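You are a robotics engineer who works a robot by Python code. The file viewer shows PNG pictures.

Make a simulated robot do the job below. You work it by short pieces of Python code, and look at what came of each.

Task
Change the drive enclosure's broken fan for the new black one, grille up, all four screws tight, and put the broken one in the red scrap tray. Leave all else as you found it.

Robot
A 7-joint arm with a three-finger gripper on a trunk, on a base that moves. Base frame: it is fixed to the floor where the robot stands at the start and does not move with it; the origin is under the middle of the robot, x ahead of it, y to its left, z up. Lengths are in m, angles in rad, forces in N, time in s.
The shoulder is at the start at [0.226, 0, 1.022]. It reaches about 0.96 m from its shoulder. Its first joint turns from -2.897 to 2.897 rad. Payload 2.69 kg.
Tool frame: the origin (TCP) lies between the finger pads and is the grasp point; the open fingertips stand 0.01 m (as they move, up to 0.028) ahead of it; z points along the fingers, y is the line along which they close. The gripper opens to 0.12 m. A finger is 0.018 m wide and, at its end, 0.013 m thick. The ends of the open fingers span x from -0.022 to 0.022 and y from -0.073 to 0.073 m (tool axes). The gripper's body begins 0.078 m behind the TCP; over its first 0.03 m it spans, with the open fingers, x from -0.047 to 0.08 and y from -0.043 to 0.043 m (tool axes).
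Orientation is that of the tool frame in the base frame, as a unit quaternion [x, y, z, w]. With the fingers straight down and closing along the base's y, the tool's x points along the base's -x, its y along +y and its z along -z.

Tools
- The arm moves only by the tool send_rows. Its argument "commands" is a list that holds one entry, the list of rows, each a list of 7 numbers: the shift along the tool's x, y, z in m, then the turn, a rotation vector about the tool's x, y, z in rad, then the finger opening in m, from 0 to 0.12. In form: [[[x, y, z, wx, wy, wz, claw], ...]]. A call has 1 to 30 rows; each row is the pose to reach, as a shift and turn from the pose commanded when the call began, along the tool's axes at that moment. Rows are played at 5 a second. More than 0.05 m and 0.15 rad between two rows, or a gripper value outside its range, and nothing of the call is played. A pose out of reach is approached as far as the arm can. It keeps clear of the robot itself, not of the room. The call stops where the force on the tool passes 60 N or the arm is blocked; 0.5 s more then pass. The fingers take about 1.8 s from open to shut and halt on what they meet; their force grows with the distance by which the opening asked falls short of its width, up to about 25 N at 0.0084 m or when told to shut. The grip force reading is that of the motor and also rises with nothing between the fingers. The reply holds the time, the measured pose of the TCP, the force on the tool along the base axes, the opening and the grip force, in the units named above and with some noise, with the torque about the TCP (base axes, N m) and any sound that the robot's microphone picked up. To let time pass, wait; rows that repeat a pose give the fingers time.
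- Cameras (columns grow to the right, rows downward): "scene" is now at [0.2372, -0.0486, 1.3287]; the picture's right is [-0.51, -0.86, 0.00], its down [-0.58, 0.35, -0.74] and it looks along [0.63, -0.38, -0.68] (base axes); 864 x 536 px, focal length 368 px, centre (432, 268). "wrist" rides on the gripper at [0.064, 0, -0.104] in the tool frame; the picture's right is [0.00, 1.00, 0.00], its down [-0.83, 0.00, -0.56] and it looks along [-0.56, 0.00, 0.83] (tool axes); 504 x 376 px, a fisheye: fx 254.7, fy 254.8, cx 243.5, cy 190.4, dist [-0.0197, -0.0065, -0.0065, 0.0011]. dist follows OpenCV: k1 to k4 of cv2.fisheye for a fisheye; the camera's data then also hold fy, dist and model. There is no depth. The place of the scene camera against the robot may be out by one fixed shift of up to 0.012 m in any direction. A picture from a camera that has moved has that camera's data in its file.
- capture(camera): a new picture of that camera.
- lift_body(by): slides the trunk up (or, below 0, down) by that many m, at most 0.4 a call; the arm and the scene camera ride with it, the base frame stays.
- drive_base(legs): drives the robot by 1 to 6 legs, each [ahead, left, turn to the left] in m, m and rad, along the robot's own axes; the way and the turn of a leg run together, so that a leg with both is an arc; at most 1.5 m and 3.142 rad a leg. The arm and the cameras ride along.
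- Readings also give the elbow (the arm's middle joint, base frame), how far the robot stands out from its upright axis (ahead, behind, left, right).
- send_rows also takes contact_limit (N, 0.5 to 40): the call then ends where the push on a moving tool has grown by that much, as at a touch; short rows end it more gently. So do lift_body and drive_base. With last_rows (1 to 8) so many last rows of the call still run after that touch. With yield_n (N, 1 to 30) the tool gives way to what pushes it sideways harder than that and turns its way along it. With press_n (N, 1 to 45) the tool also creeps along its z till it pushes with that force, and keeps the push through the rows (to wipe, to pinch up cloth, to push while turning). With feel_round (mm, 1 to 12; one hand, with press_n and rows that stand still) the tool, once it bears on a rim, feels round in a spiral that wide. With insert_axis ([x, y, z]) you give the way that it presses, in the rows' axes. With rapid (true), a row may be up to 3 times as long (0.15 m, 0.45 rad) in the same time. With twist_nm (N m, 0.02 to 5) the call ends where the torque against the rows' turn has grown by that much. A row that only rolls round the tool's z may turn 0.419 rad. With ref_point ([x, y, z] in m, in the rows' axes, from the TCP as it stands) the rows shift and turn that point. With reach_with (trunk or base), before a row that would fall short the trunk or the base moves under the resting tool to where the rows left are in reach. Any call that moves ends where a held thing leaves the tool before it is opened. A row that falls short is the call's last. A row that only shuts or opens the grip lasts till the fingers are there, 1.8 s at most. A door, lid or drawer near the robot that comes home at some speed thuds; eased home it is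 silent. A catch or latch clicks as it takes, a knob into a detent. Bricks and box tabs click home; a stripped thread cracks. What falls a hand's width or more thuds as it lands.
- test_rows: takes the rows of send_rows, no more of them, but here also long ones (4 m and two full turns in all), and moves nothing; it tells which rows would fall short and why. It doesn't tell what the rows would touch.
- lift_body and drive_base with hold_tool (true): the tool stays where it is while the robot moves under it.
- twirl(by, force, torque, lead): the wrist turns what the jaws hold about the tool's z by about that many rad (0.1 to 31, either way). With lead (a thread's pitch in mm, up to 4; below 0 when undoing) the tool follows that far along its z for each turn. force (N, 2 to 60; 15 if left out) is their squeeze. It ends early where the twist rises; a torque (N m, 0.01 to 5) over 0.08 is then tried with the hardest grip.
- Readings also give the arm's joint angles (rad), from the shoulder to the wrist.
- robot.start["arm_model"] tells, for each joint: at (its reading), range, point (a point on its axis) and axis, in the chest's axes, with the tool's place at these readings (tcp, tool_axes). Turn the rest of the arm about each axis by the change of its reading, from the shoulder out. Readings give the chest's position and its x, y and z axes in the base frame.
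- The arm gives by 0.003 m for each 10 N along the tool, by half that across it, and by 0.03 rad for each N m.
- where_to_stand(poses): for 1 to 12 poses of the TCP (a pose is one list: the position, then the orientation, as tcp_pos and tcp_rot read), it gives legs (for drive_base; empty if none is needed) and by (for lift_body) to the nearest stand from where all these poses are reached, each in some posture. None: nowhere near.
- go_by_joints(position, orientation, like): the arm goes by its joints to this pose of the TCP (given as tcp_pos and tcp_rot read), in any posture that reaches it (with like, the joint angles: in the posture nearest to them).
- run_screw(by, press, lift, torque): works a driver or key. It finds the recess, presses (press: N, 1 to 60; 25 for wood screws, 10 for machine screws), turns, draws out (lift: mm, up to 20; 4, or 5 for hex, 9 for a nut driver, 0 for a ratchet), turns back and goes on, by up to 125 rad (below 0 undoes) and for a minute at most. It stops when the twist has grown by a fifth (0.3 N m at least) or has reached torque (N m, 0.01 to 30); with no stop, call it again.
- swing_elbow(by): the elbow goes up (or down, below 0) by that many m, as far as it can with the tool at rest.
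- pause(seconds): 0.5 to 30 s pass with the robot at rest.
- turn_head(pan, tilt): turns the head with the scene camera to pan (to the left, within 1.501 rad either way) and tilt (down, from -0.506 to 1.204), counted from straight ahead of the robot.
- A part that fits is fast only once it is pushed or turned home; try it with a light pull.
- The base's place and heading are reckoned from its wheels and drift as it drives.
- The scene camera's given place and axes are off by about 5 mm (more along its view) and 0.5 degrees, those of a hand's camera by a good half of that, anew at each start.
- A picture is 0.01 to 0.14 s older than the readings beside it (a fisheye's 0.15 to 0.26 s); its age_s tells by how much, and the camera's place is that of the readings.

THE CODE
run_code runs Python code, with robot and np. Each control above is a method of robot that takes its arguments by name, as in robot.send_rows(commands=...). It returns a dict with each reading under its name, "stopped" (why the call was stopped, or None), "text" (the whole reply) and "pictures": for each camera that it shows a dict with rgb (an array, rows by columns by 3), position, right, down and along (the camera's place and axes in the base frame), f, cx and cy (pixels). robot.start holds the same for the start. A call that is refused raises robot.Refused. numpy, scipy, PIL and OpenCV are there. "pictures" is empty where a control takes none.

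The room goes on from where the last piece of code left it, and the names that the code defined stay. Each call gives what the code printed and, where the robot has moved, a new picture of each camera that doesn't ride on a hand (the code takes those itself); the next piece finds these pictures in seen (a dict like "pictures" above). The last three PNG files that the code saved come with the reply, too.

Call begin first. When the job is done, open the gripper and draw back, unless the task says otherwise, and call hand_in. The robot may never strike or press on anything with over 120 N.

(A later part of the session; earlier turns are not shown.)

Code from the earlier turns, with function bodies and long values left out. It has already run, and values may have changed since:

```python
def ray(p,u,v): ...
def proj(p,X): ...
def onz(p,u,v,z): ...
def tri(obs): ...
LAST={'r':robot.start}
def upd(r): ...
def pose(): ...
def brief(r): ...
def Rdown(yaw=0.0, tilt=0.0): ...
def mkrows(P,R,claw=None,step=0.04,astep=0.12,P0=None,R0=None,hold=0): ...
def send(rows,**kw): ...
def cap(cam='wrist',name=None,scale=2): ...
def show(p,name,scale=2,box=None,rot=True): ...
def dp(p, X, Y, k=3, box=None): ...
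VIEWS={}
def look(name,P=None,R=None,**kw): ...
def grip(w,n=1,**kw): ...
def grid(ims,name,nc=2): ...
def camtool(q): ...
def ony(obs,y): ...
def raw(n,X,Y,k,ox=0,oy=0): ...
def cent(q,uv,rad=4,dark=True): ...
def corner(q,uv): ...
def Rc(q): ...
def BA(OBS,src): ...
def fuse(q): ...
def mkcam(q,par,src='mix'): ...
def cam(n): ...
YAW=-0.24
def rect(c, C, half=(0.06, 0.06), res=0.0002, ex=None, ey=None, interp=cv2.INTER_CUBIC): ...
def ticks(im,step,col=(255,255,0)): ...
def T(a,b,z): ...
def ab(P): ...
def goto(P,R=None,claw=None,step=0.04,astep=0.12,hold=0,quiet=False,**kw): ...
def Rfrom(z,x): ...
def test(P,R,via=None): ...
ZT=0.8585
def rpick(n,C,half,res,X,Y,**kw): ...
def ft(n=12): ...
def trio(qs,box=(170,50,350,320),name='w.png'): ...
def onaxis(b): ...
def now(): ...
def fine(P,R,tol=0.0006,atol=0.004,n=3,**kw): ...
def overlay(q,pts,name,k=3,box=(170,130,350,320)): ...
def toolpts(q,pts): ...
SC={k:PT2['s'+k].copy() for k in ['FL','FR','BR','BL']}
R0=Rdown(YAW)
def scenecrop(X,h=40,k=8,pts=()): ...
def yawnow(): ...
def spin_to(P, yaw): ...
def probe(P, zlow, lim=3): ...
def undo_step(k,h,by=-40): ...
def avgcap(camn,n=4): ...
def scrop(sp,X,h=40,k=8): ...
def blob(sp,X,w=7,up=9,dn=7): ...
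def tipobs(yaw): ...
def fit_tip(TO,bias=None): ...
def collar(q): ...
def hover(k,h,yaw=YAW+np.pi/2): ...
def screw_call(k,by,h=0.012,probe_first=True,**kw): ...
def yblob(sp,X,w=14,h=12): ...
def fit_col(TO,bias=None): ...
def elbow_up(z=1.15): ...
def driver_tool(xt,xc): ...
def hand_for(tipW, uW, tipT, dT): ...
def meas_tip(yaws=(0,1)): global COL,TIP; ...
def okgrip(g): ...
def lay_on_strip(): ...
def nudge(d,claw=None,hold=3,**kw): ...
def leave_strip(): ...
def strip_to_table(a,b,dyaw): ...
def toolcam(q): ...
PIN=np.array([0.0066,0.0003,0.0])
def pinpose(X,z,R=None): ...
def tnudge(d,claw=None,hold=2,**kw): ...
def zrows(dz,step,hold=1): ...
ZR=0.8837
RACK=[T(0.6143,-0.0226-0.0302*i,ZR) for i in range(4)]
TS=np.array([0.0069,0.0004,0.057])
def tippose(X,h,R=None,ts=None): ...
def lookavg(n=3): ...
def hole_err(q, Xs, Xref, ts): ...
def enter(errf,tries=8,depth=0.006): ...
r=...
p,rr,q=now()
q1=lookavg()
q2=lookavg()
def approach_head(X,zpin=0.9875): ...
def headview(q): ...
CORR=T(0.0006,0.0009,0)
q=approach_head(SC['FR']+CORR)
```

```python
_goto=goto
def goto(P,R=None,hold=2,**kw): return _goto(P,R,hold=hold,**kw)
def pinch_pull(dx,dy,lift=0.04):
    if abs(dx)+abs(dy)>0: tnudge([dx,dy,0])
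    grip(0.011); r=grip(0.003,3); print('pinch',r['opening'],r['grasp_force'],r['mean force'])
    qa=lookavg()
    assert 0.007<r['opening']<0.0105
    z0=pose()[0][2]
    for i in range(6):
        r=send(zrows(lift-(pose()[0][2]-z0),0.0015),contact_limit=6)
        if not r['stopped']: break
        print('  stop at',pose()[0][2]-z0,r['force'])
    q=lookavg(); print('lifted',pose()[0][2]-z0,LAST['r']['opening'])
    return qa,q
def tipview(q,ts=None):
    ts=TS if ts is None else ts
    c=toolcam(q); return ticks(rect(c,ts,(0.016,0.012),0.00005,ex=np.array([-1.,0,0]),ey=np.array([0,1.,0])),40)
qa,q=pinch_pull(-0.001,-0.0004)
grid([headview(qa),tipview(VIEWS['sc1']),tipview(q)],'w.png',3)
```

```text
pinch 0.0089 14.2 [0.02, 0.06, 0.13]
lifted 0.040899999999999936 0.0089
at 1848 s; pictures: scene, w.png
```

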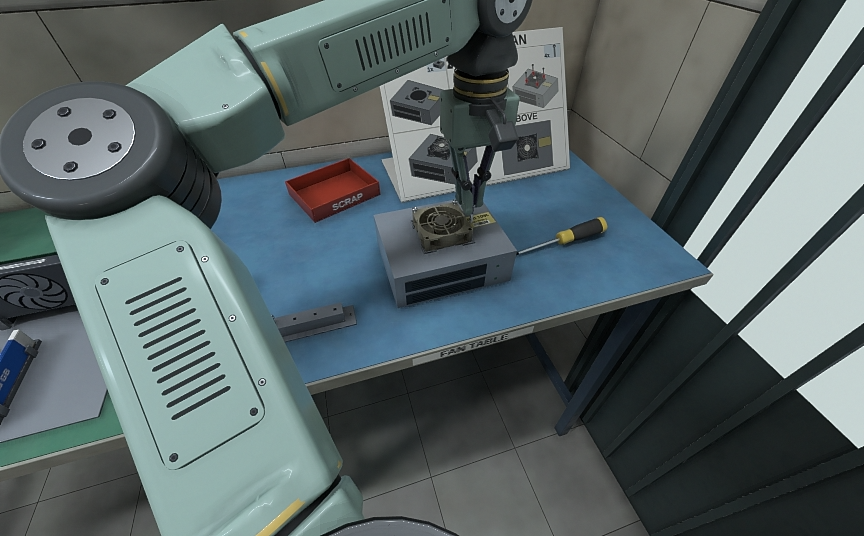

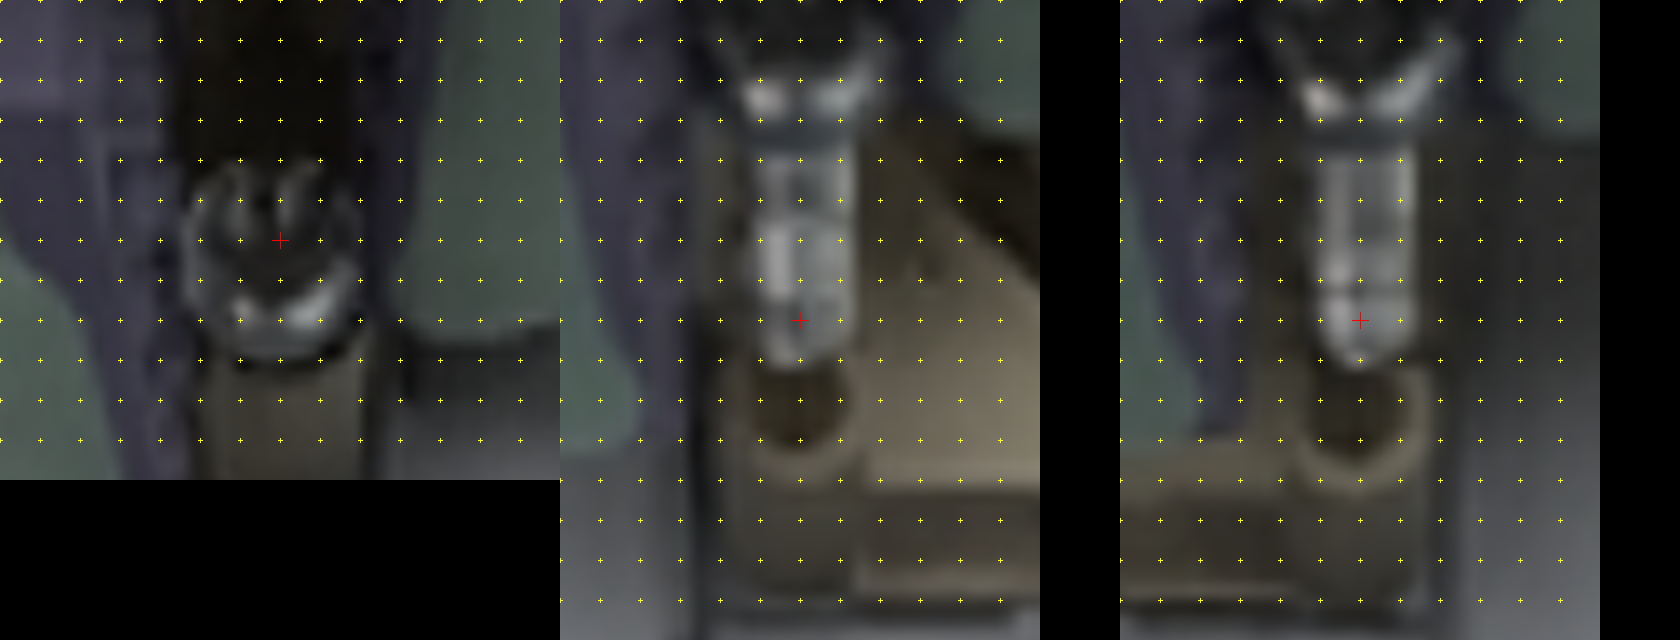

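```python
def to_rack(i,ref,ts=None):
    ts=TS if ts is None else ts
    goto(pose()[0]+[0,0,0.012],R0,quiet=True)
    goto(tippose(RACK[i],0.10),R0,step=0.025,quiet=True)
    goto(tippose(RACK[i],0.02),R0,step=0.015,quiet=True)
    fine(tippose(RACK[i],0.014,ts=ts),R0,n=2)
    send(zrows(-0.011,0.002),contact_limit=2.5)
    errf=ref if callable(ref) else (lambda q:hole_err(q,RACK[i],RACK[ref],ts))
    ok,q=enter(errf,tries=12); print('entered',ok)
    if not ok: return False,q
    for k in range(4):
        r=send(zrows(0.9232-pose()[0][2]-0.002,0.001),contact_limit=3)
        if pose()[0][2]<0.9265: break
    q=lookavg(); z=fuse(q)[0][2]; print('depth z',z,r['stopped'])
    if z>0.9275: return False,q
    grip(0.016,2); send(zrows(0.02,0.003)); return True,lookavg()
ok,q=to_rack(1,2)
ims=[overlay(q,[],None,4,(150,80,330,190))]
if ok:
    q=approach_head(SC['BL']+CORR); ims.append(headview(q))
grid(ims,'w.png')
```

```text
err [-0.7168 -0.3995] h 2.5
  ->   [-0.653  -0.4045] h 2.5
  err [-0.7283 -0.4389] h 2.5
  ->   [0.9288 0.0371] h 3.2
  err [0.8791 0.0765] h 3.2
  ->   [-0.2911  0.4455] h 3.0
  err [-0.3203  0.4653] h 2.9
  ->   [ 0.3089 -0.8158] h 2.7
  err [ 0.331  -0.8278] h 2.7
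  ->   [-0.1625  0.4324] h 1.7
entered True
depth z 0.9237558294917351 stopped in row 15: the force on the tool changed by as much as was asked; the commanded pose now lies on the row's line, as far along as the tool got
at [ 0.7185 -0.2721  0.9871] stopped in row 10: the force on the tool changed by as much as was asked; the commanded pose now lies on the row's line, as far along as the tool got
at 1889 s; pictures: scene, w.png
```

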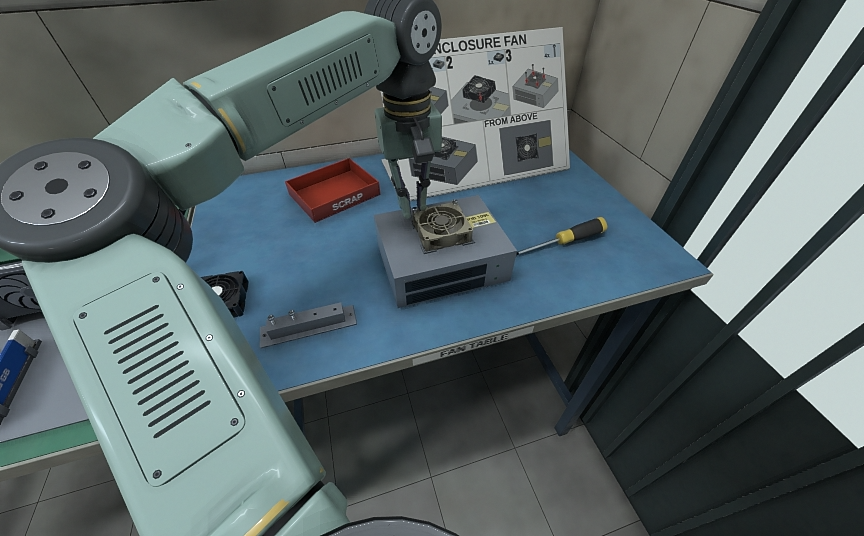

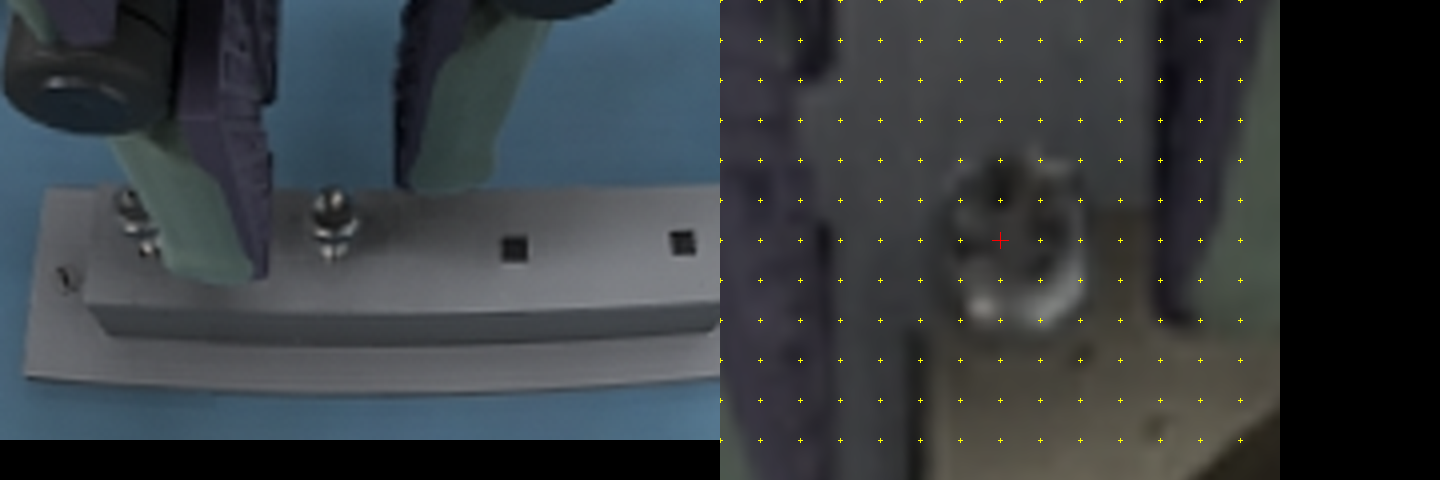

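```python
nudge([0,0,0.0005],hold=1)
qa,q=pinch_pull(-0.0004,-0.0009)
grid([headview(qa),tipview(q)],'w.png',3)
```

```text
pinch 0.009 13.3 [-0.06, 0.67, -0.02]
lifted 0.03909999999999991 0.009
at 1899 s; pictures: scene, w.png
```

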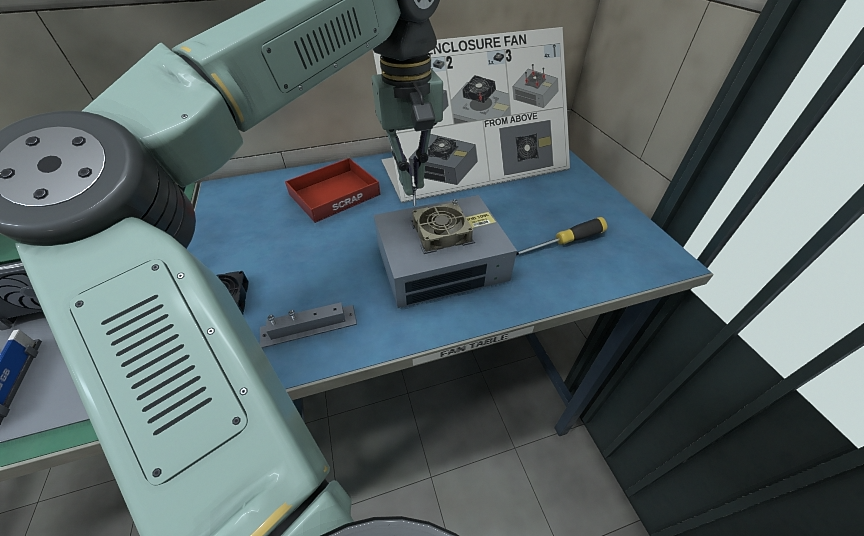

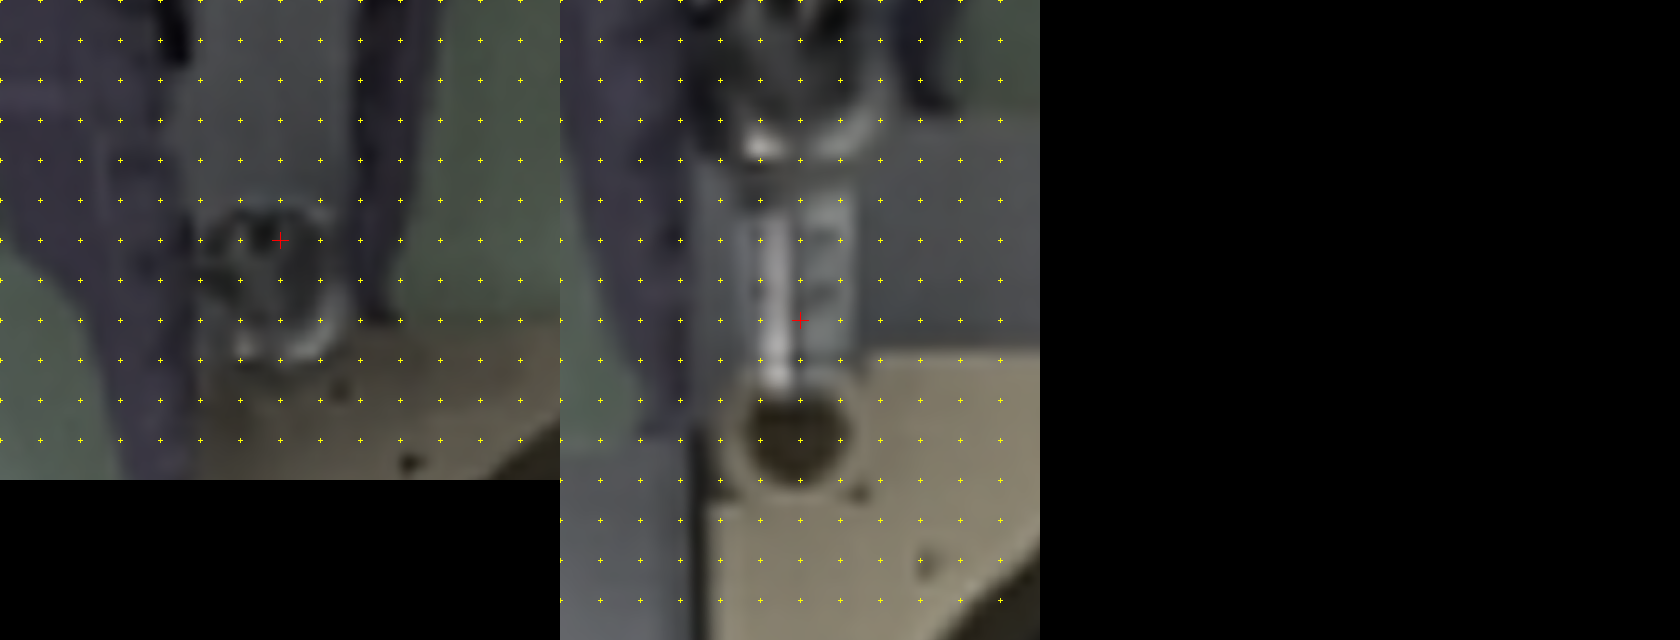

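```python
def over_rack(i,ts):
    goto(pose()[0]+[0,0,0.012],R0,quiet=True)
    goto(tippose(RACK[i],0.10),R0,step=0.025,quiet=True)
    goto(tippose(RACK[i],0.025,ts=ts),R0,step=0.015,quiet=True)
    return lookavg(5)
def in_rack(i,ref,ts):
    fine(tippose(RACK[i],0.014,ts=ts),R0,n=2)
    send(zrows(-0.011,0.002),contact_limit=2.5)
    errf=ref if callable(ref) else (lambda q:hole_err(q,RACK[i],RACK[ref],ts))
    ok,q=enter(errf,tries=12); print('entered',ok)
    if not ok: return False,q
    for k in range(4):
        r=send(zrows(0.9232-pose()[0][2]-0.002,0.001),contact_limit=3)
        if pose()[0][2]<0.9265: break
    q=lookavg(); z=fuse(q)[0][2]; print('depth z',z,r['stopped'] is not None)
    if z>0.9275: return False,q
    grip(0.016,2); send(zrows(0.02,0.003)); return True,lookavg()
ts=TS+[0.0012,0.0002,0.0007]
q=over_rack(2,ts)
grid([headview(q),tipview(q,ts)],'w.png',3)
```

```text
at 1904 s; pictures: scene, w.png
```

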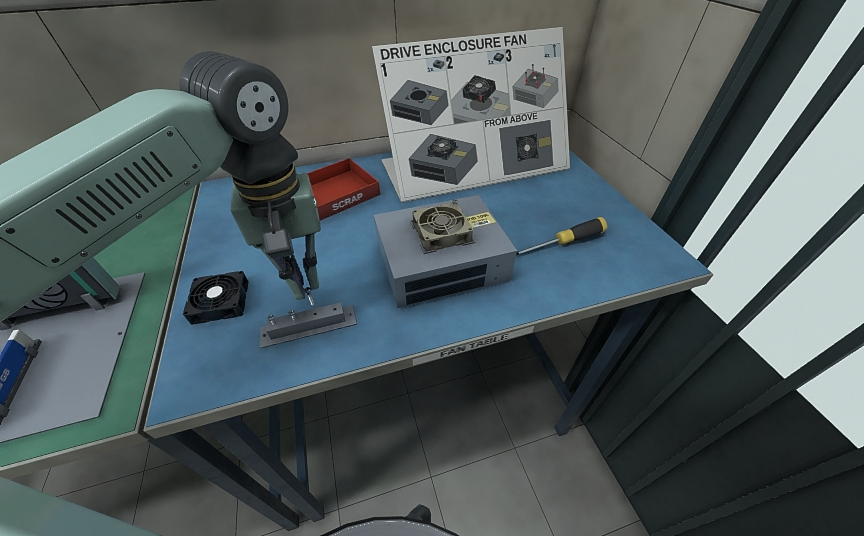

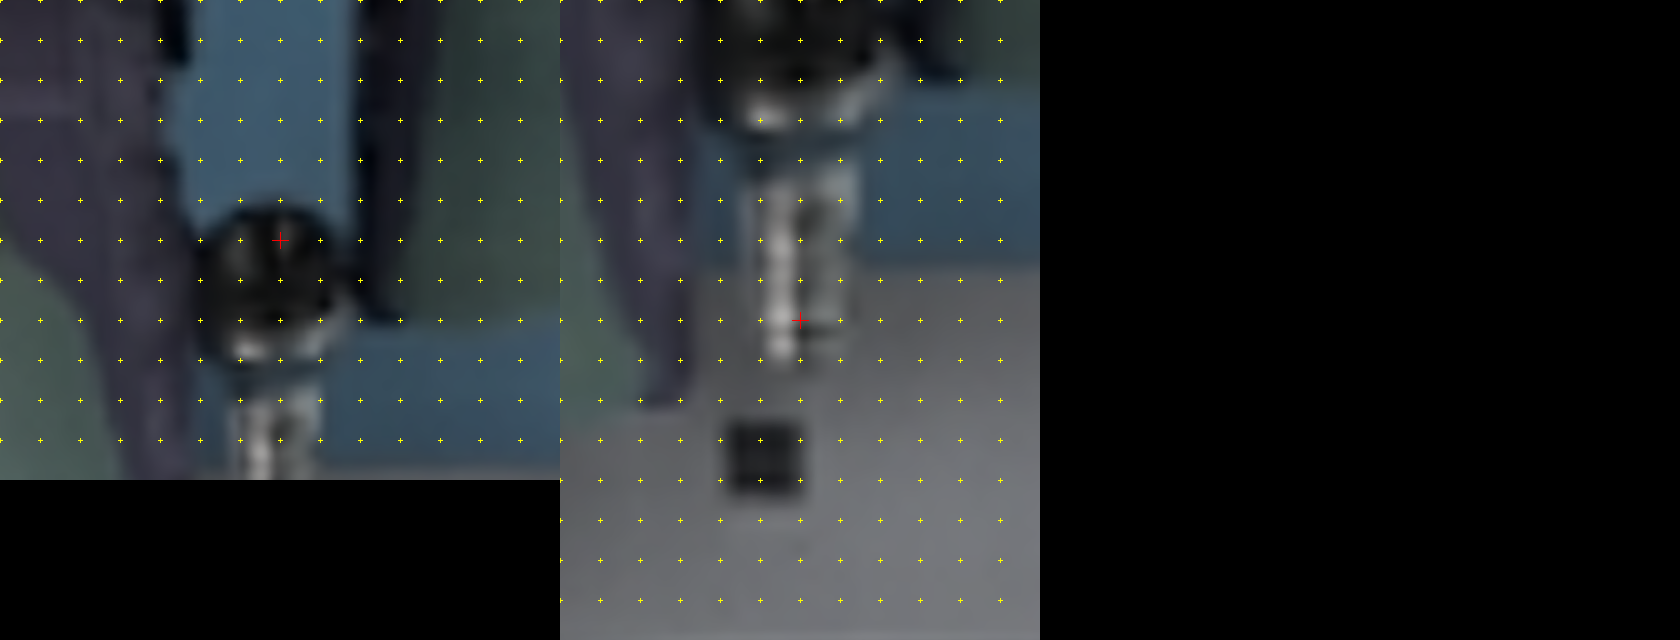

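```python
ok,q=in_rack(2,3,ts)
ims=[overlay(q,[],None,4,(150,80,330,190))]
if ok:
    q=approach_head(SC['BR']+CORR); ims.append(headview(q))
grid(ims,'w.png')
```

```text
err [ 0.5257 -0.0427] h 1.3
  ->   [ 0.5776 -0.0686] h 1.4
  err [ 0.5668 -0.0346] h 1.4
  ->   [-0.2975  0.2614] h 2.5
entered True
depth z 0.9287396971196866 True
at 1925 s; pictures: scene, w.png
```

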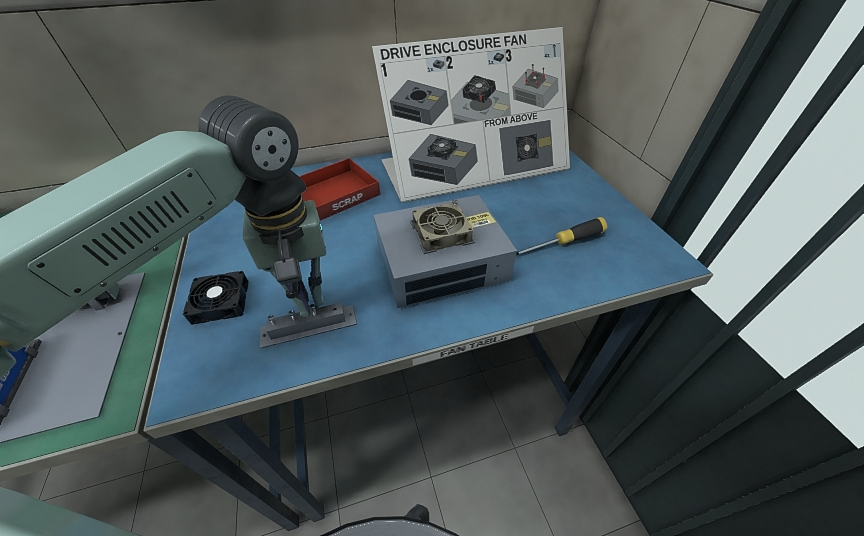

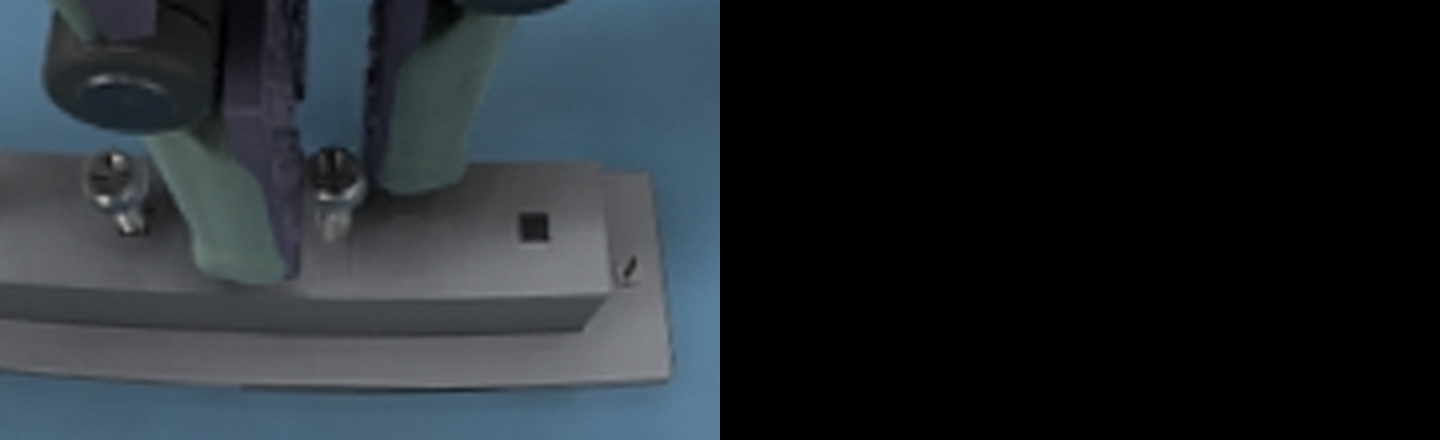

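```python
def feel_down(n=8,lim=2,step=0.0007):
    for i in range(n):
        r=nudge([0,0,-step])
        if r['mean force'][2]>lim: break
    print('felt',ab(pose()[0]),r['mean force']); return r
feel_down(); nudge([0,0,0.0007],hold=1)
grip(0.016,2); send(zrows(0.02,0.003)); q=lookavg()
ims=[overlay(q,[],None,4,(150,80,330,190))]
q=approach_head(SC['BR']+CORR); ims.append(headview(q))
grid(ims,'w.png')
```

```text
felt [ 0.6223 -0.0842  0.9275] [0.24, 0.11, 2.64]
at [ 0.7174 -0.343   0.9878] None
at 1943 s; pictures: scene, w.png
```

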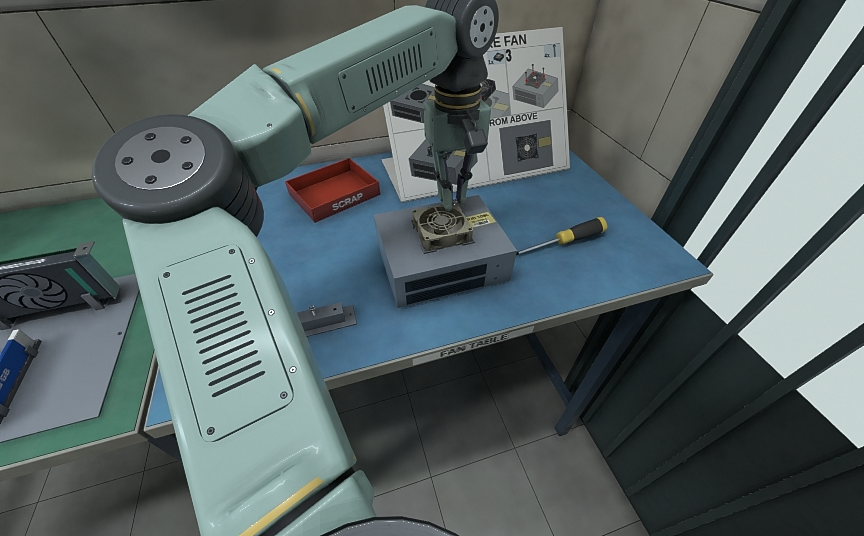

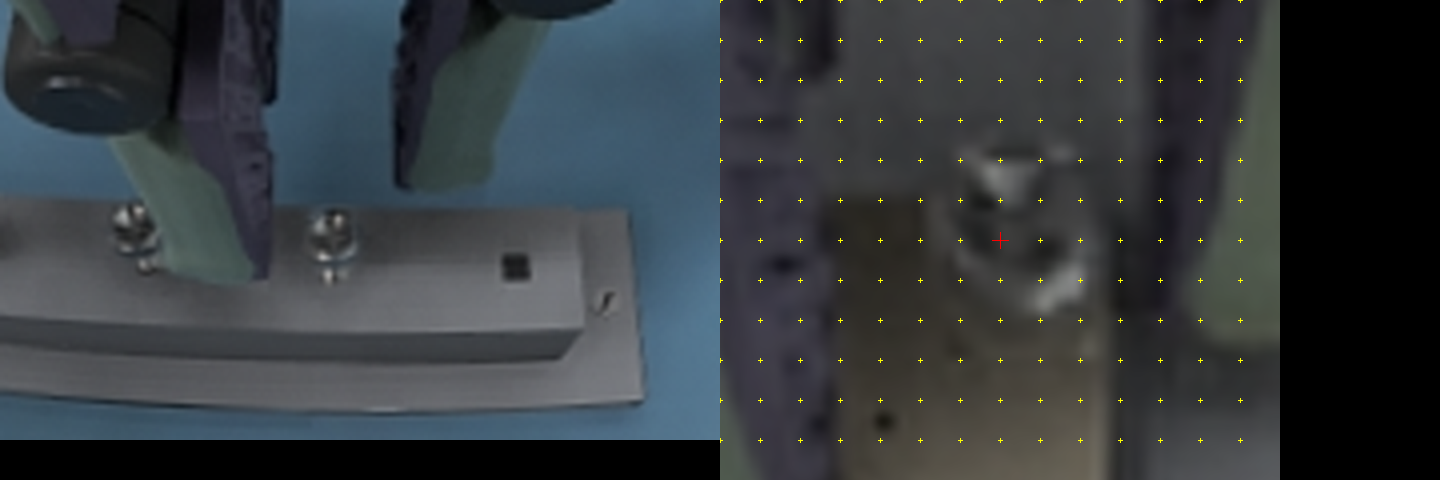

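```python
qa,q=pinch_pull(-0.0011,-0.0011)
q=over_rack(3,TS)
grid([headview(q),tipview(q),overlay(q,[],None,4,(170,70,300,190))],'w.png',3)
```

```text
pinch 0.0093 18.7 [-0.05, 1.1, 0.24]
  stop at 0.0027000000000000357 [0.3, 0.2, 0.0]
lifted 0.0414000000000001 0.0093
at 1959 s; pictures: scene, w.png
```

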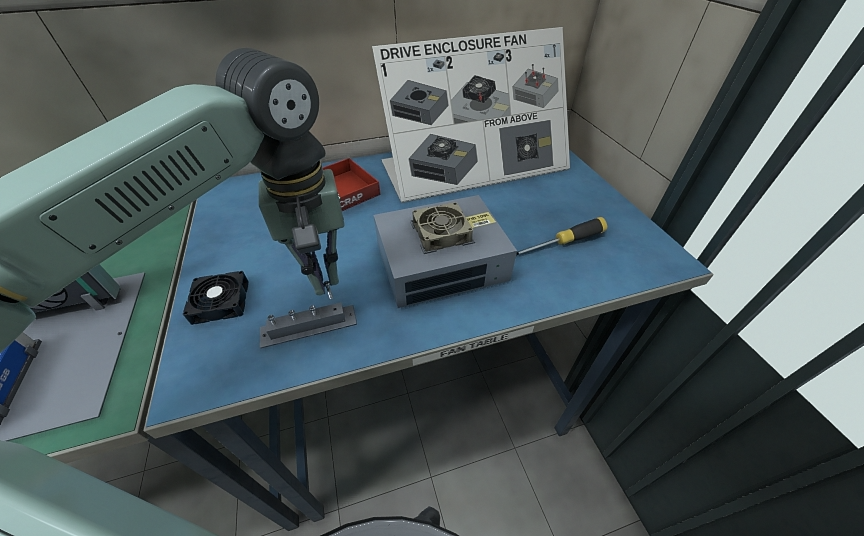

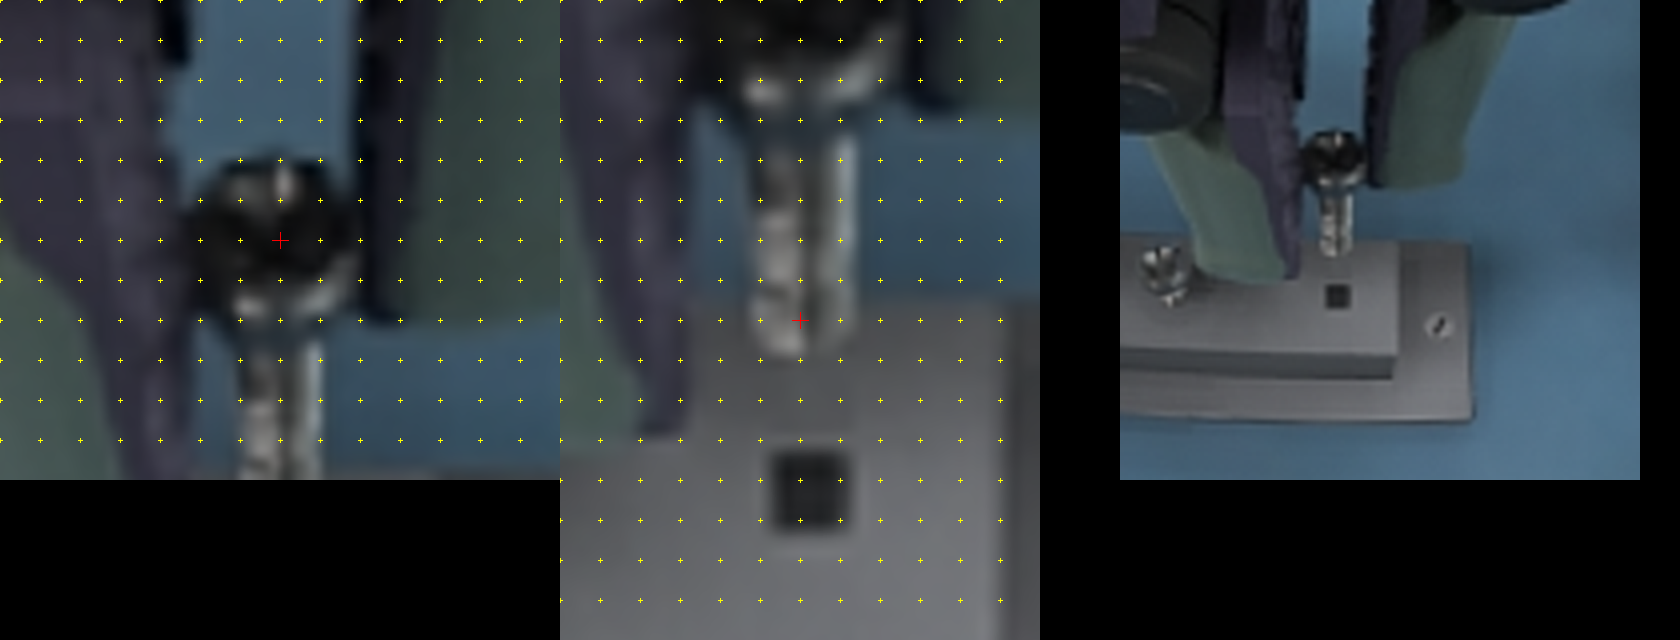

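```python
ts=TS+[-0.0003,0,-0.0005]
c=cam(q); uv=dp(q,1439-1120,325,4,(170,70,300,190))[1:]
uv=cent(c,uv,3); SL=onz(c,*uv,0.8635); Hh=onz(c,*cent(c,proj(c,RACK[3]),5),ZR); print(ab(SL),ab(Hh))
def err3(q):
    c=cam(q); p,rr=fuse(q); X=onz(c,*cent(c,proj(c,SL),3),0.8635)+(Hh-SL)
    e=X-(p+rr.apply(ts)); h=-e[2]; e[2]=0; return e,h
ok,q=in_rack(3,err3,ts)
overlay(q,[],'w.png',4,(150,80,400,190));
```

```text
[ 0.6143 -0.1339  0.8635] [ 0.6146 -0.1131  0.8837]
  err [-0.2894  0.4223] h 3.1
  ->   [0.9588 0.0061] h 3.2
  err [ 0.9914 -0.0254] h 3.2
  ->   [-0.2266  0.3939] h 3.3
  err [-0.399  -0.6653] h 3.2
  ->   [-0.0239  0.238 ] h 3.7
  err [-0.0562  0.5854] h 3.4
  ->   [-0.434   0.6617] h 3.3
  err [-0.4409  0.7151] h 3.3
  ->   [-0.5332 -0.2589] h 3.7
  err [-0.5638 -0.2582] h 3.7
  ->   [-0.5465 -0.2623] h 3.7
  err [-0.5549 -0.256 ] h 3.7
  ->   [0.9591 0.2933] h 4.8
  err [1.0944 0.2249] h 4.8
  ->   [-0.5736 -0.2484] h 3.6
  err [-0.5842 -0.2541] h 3.6
  ->   [ 0.4064 -0.1142] h 3.8
entered True
depth z 0.9231365790769518 False
at 1995 s; pictures: scene, w.png
```

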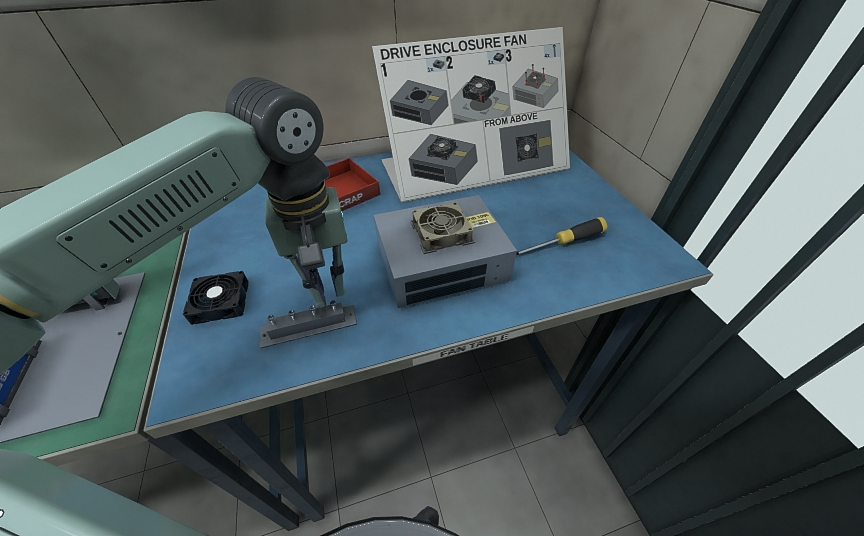

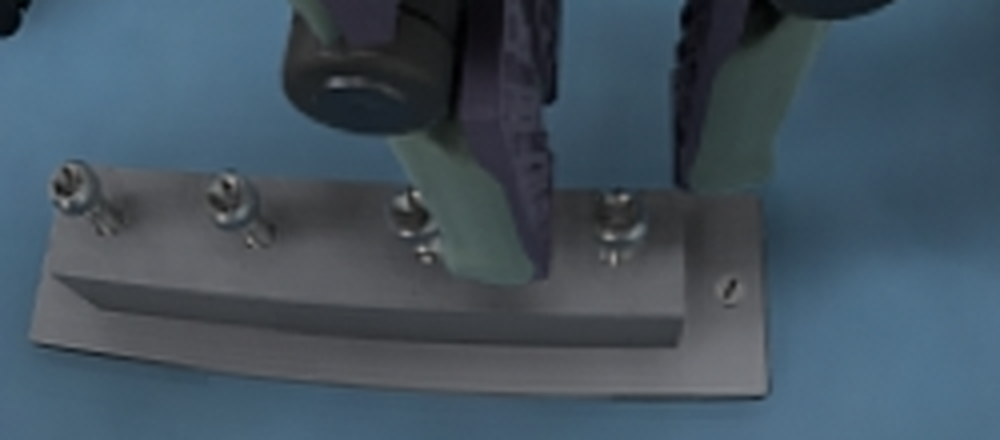

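```python
goto(pose()[0]+[0,0,0.06],R0,quiet=True); grip(0.12)
NF=T(0.709,0.069,0.883)
goto(NF+[0,0,0.13],R0,quiet=True)
look('n1',NF+[0,0,0.07],R0); VIEWS['n1']['rgb']=avgcap('wrist')['rgb']
goto(T(0.80,-0.08,1.03),Rdown(YAW,0.15),quiet=True)
look('y1',T(0.87,-0.10,1.0),Rdown(YAW,0.25))
look('y2',T(0.84,-0.17,1.03),Rdown(YAW,0.1))
FC=T(0.6821,-0.3089,0.9573)
look('o1',FC+[0,0,0.07],R0); VIEWS['o1']['rgb']=avgcap('wrist')['rgb']
CT=T(0.94,-0.14,0.90)
grid([ticks(rect(cam('n1'),NF,(0.05,0.05),0.000125),80),ticks(rect(cam('o1'),FC,(0.05,0.05),0.000125),80)]+[ticks(rect(cam(n),CT,(0.12,0.12),0.0003),67) for n in ('y1','y2')],'w.png')
```

```text
time:2007.2 | tcp_pos:[0.5874, -0.465, 1.0306] | tcp_rot:[0.12, 0.993, 0.001, 0.0] | force:[-0.9, 0.5, 0.2] | moment:[0.03, 0.04, 0.04] | opening:0.1195 | grasp_force:0.0 | joint angles:[-0.492, 1.932, 1.326, 1.588, 1.196, 1.794, 1.95] | elbow:[0.508, -0.1228, 1.1751] | stopped:None
   >> mean force: [-0.55, -0.39, -0.41]
   >> joints allow a turn about the tool's z of: [1.047, -5.061]
   miss 0.0047 0.002
at 2008 s; pictures: scene, w.png
```

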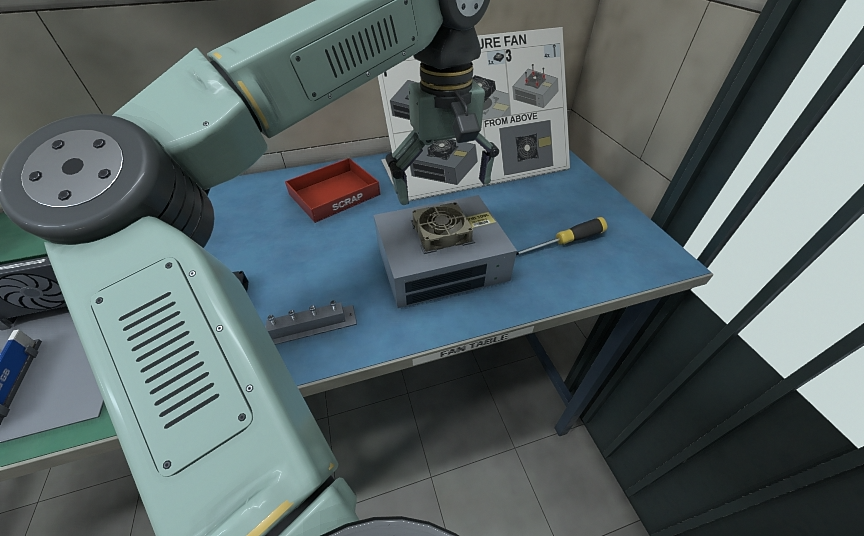

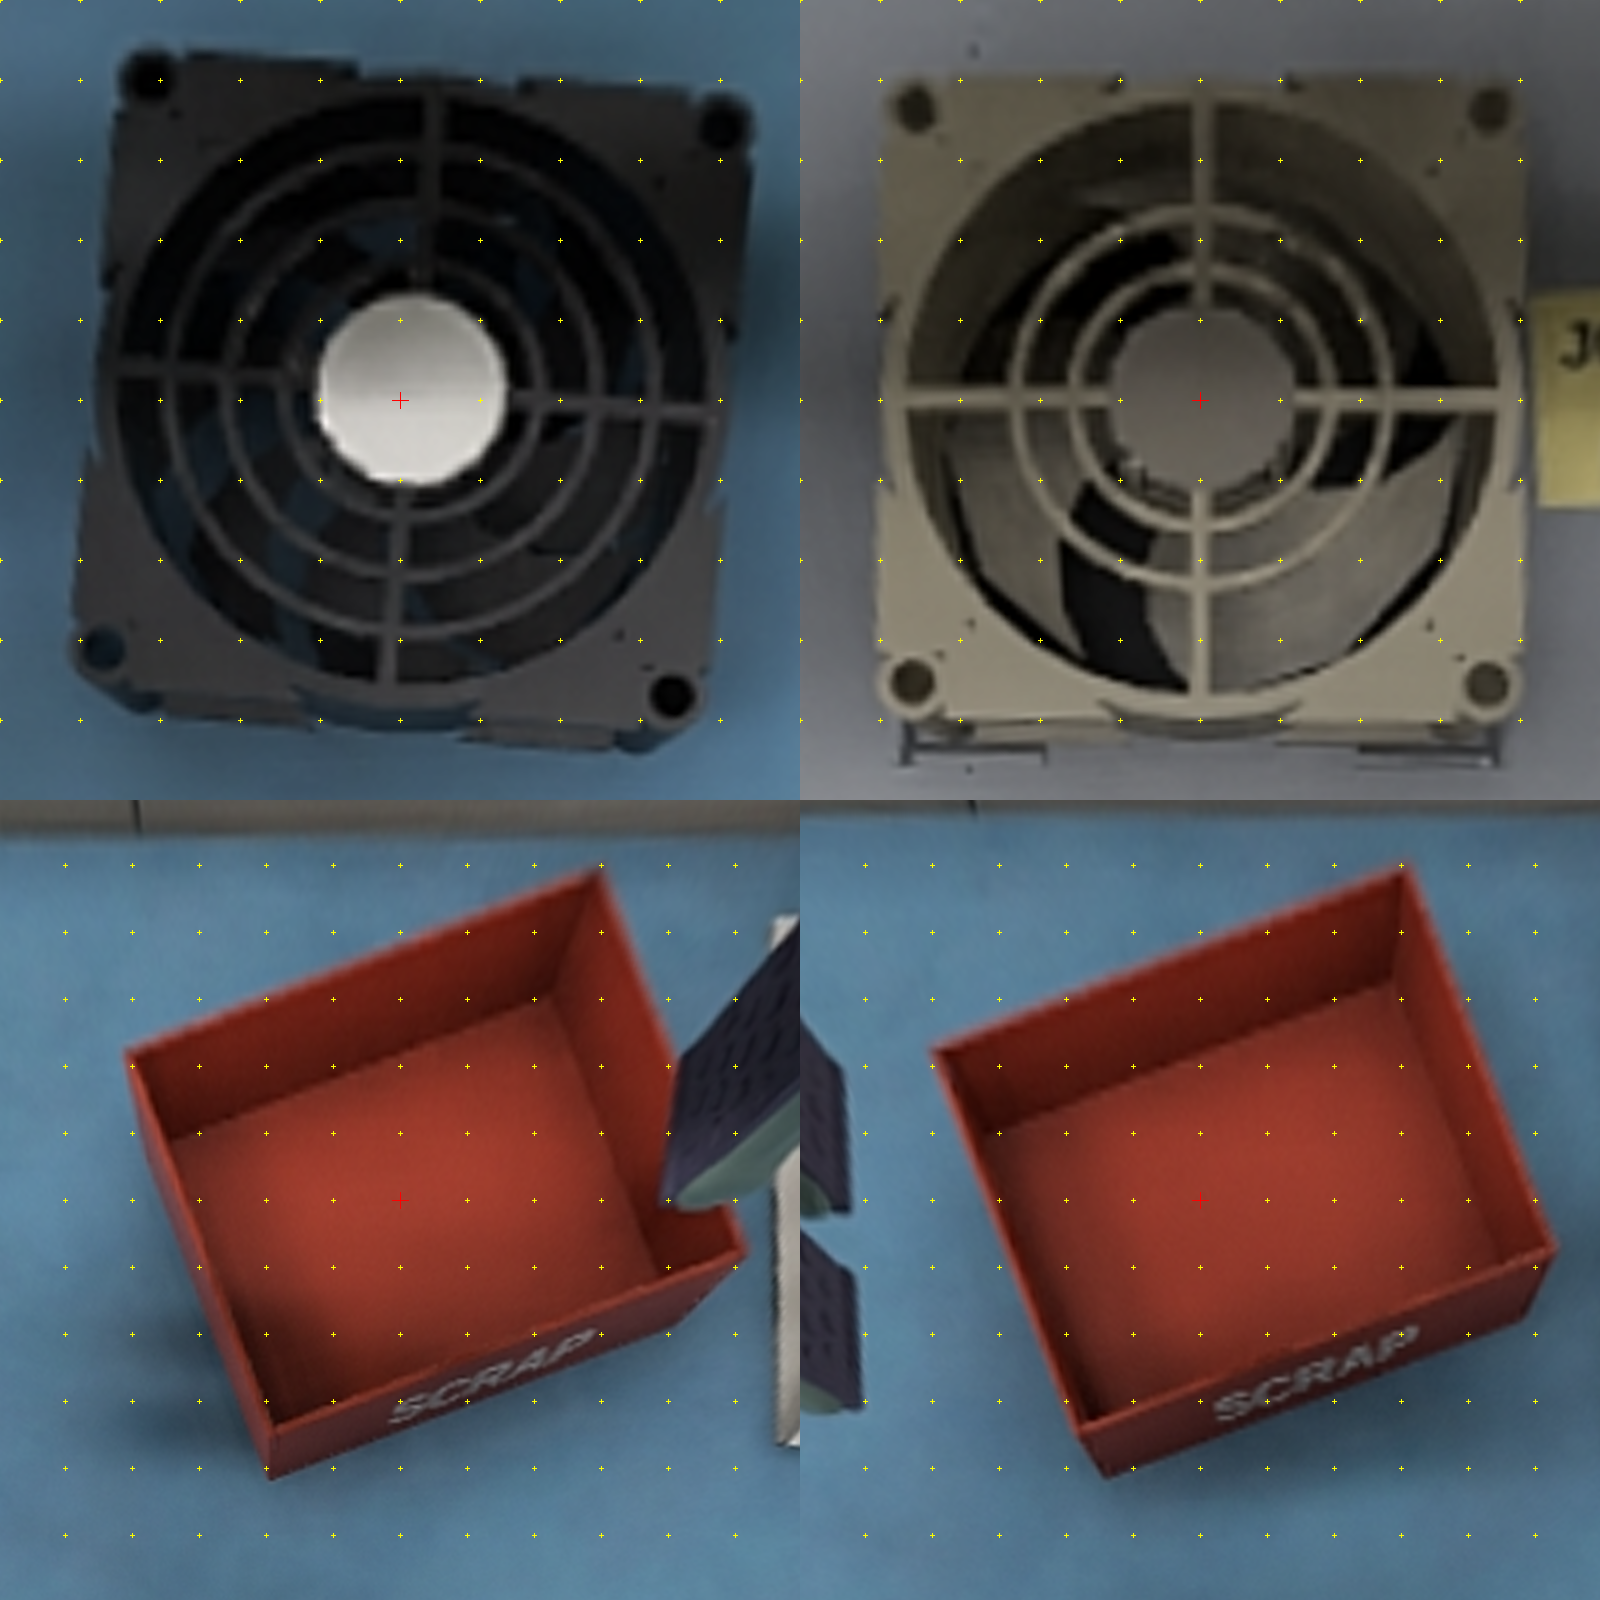

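```python
ZE=0.9325
FO=T(0.6826,-0.309,ZE)
Rt=Rdown(YAW-0.003,0.22)
def fanpose(Cb,R,h=0.0095): return Cb+[0,0,h]-R.apply([-0.003,0,0.023])
TRAY=T(0.9556,-0.153,ZT+0.003); Rtr=Rdown(YAW+0.374,0.22)
test(fanpose(TRAY,Rtr),Rtr); test(fanpose(TRAY,Rtr)+[0,0,0.08],Rtr)
P=fanpose(FO,Rt)
goto(P+[0,0,0.05],Rt,claw=0.102,quiet=True); fine(P+[0,0,0.03],Rt,n=2)
r=send(zrows(-0.03,0.003),contact_limit=4); print(r['stopped'])
fine(P,Rt,n=1,contact_limit=4)
grip(0.086); r=grip(0.073,3); brief(r); q1=lookavg()
r=send(zrows(0.03,0.002,hold=3),contact_limit=8); brief(r); q2=lookavg()
grid([overlay(x,[],None,2,(60,20,440,330)) for x in (q1,q2)],'w.png')
```

```text
[ 0.9482 -0.1559  0.8928] every row is in reach
[ 0.9482 -0.1559  0.9728] every row is in reach
None
time:2022.3 | tcp_pos:[0.5817, -0.4598, 0.9645] | tcp_rot:[0.121, 0.987, -0.009, 0.109] | force:[0.2, 7.1, 3.2] | moment:[0.35, 0.1, -0.19] | opening:0.0824 | grasp_force:21.9 | joint angles:[-0.592, 1.894, 1.389, 1.892, 1.422, 1.593, 1.803] | elbow:[0.5059, -0.0903, 1.16] | stopped:None
   >> mean force: [0.34, 6.88, 2.79]
   >> joints allow a turn about the tool's z of: [1.222, -4.887]
time:2025.2 | tcp_pos:[0.5818, -0.4606, 0.9671] | tcp_rot:[0.121, 0.987, -0.012, 0.109] | force:[1.3, -0.8, -0.2] | moment:[0.0, -0.06, -0.04] | opening:0.08 | grasp_force:19.8 | joint angles:[-0.593, 1.894, 1.382, 1.892, 1.419, 1.592, 1.805] | elbow:[0.5059, -0.0903, 1.16] | stopped:stopped in row 4: the force on the tool changed by as much as was asked; the commanded pose now lies on the row's line, as far along as the tool got
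   >> joints allow a turn about the tool's z of: [1.222, -4.887]
at 2026 s; pictures: scene, w.png
```

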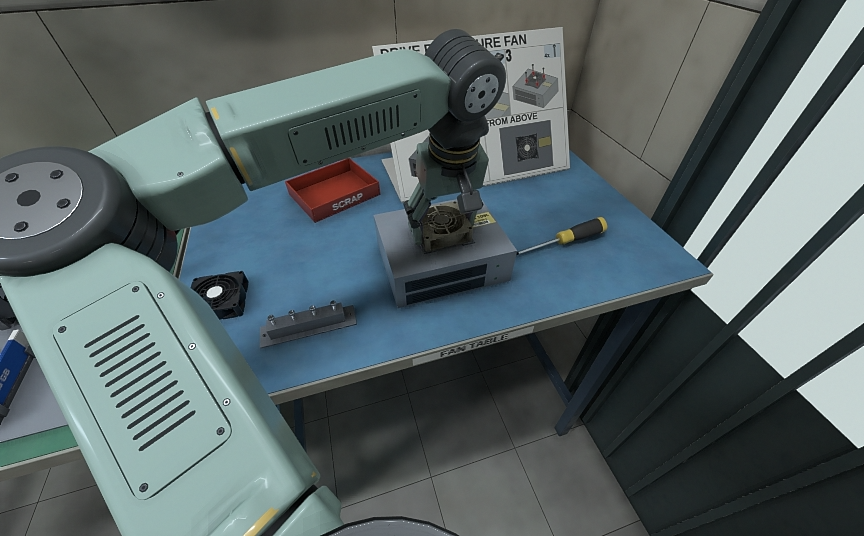

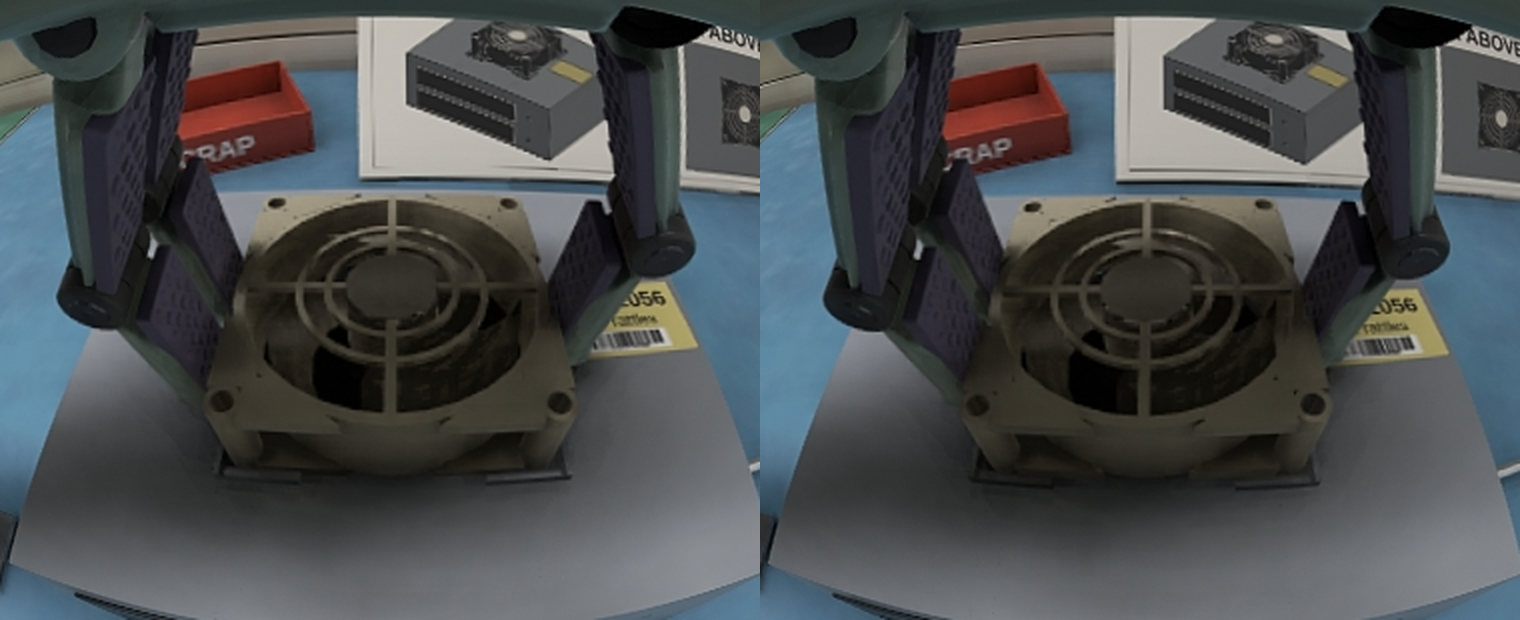

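```python
r=send(zrows(0.03,0.003,hold=3),contact_limit=8); print(r['stopped'],r['mean force'],r['opening'])
goto(fanpose(FO,Rt)+[0,0,0.07],Rt,quiet=True)
goto(T(0.76,-0.15,1.02),Rdown(YAW+0.2,0.22),step=0.025,quiet=True)
Pt=fanpose(TRAY,Rtr)
goto(Pt+[0,0,0.09],Rtr,step=0.025,quiet=True)
q=fine(Pt+[0,0,0.05],Rtr,n=2); brief(LAST['r'])
overlay(q,[],'w.png',2,(30,20,470,330));
```

```text
None [0.01, 0.04, -1.01] 0.08
time:2034.0 | tcp_pos:[0.8809, -0.3739, 0.9827] | tcp_rot:[-0.069, 0.991, 0.011, 0.11] | force:[-0.1, 0.7, -1.0] | moment:[-0.04, -0.01, 0.0] | opening:0.08 | grasp_force:19.4 | joint angles:[-0.244, 1.827, 1.569, 0.595, 1.583, 1.625, 2.41] | elbow:[0.5213, -0.2079, 1.1301] | stopped:None
   >> mean force: [0.98, 0.01, -0.74]
   >> joints allow a turn about the tool's z of: [0.524, -5.411]
   miss 0.0042 0.009
time:2038.7 | tcp_pos:[0.8839, -0.3777, 0.944] | tcp_rot:[-0.063, 0.992, 0.004, 0.111] | force:[0.1, -0.2, -1.1] | moment:[0.01, 0.0, -0.03] | opening:0.08 | grasp_force:19.8 | joint angles:[-0.283, 1.777, 1.574, 0.675, 1.59, 1.566, 2.375] | elbow:[0.5293, -0.1971, 1.1106] | stopped:None
   >> mean force: [-0.08, 0.02, -0.7]
at 2039 s; pictures: scene, w.png
```

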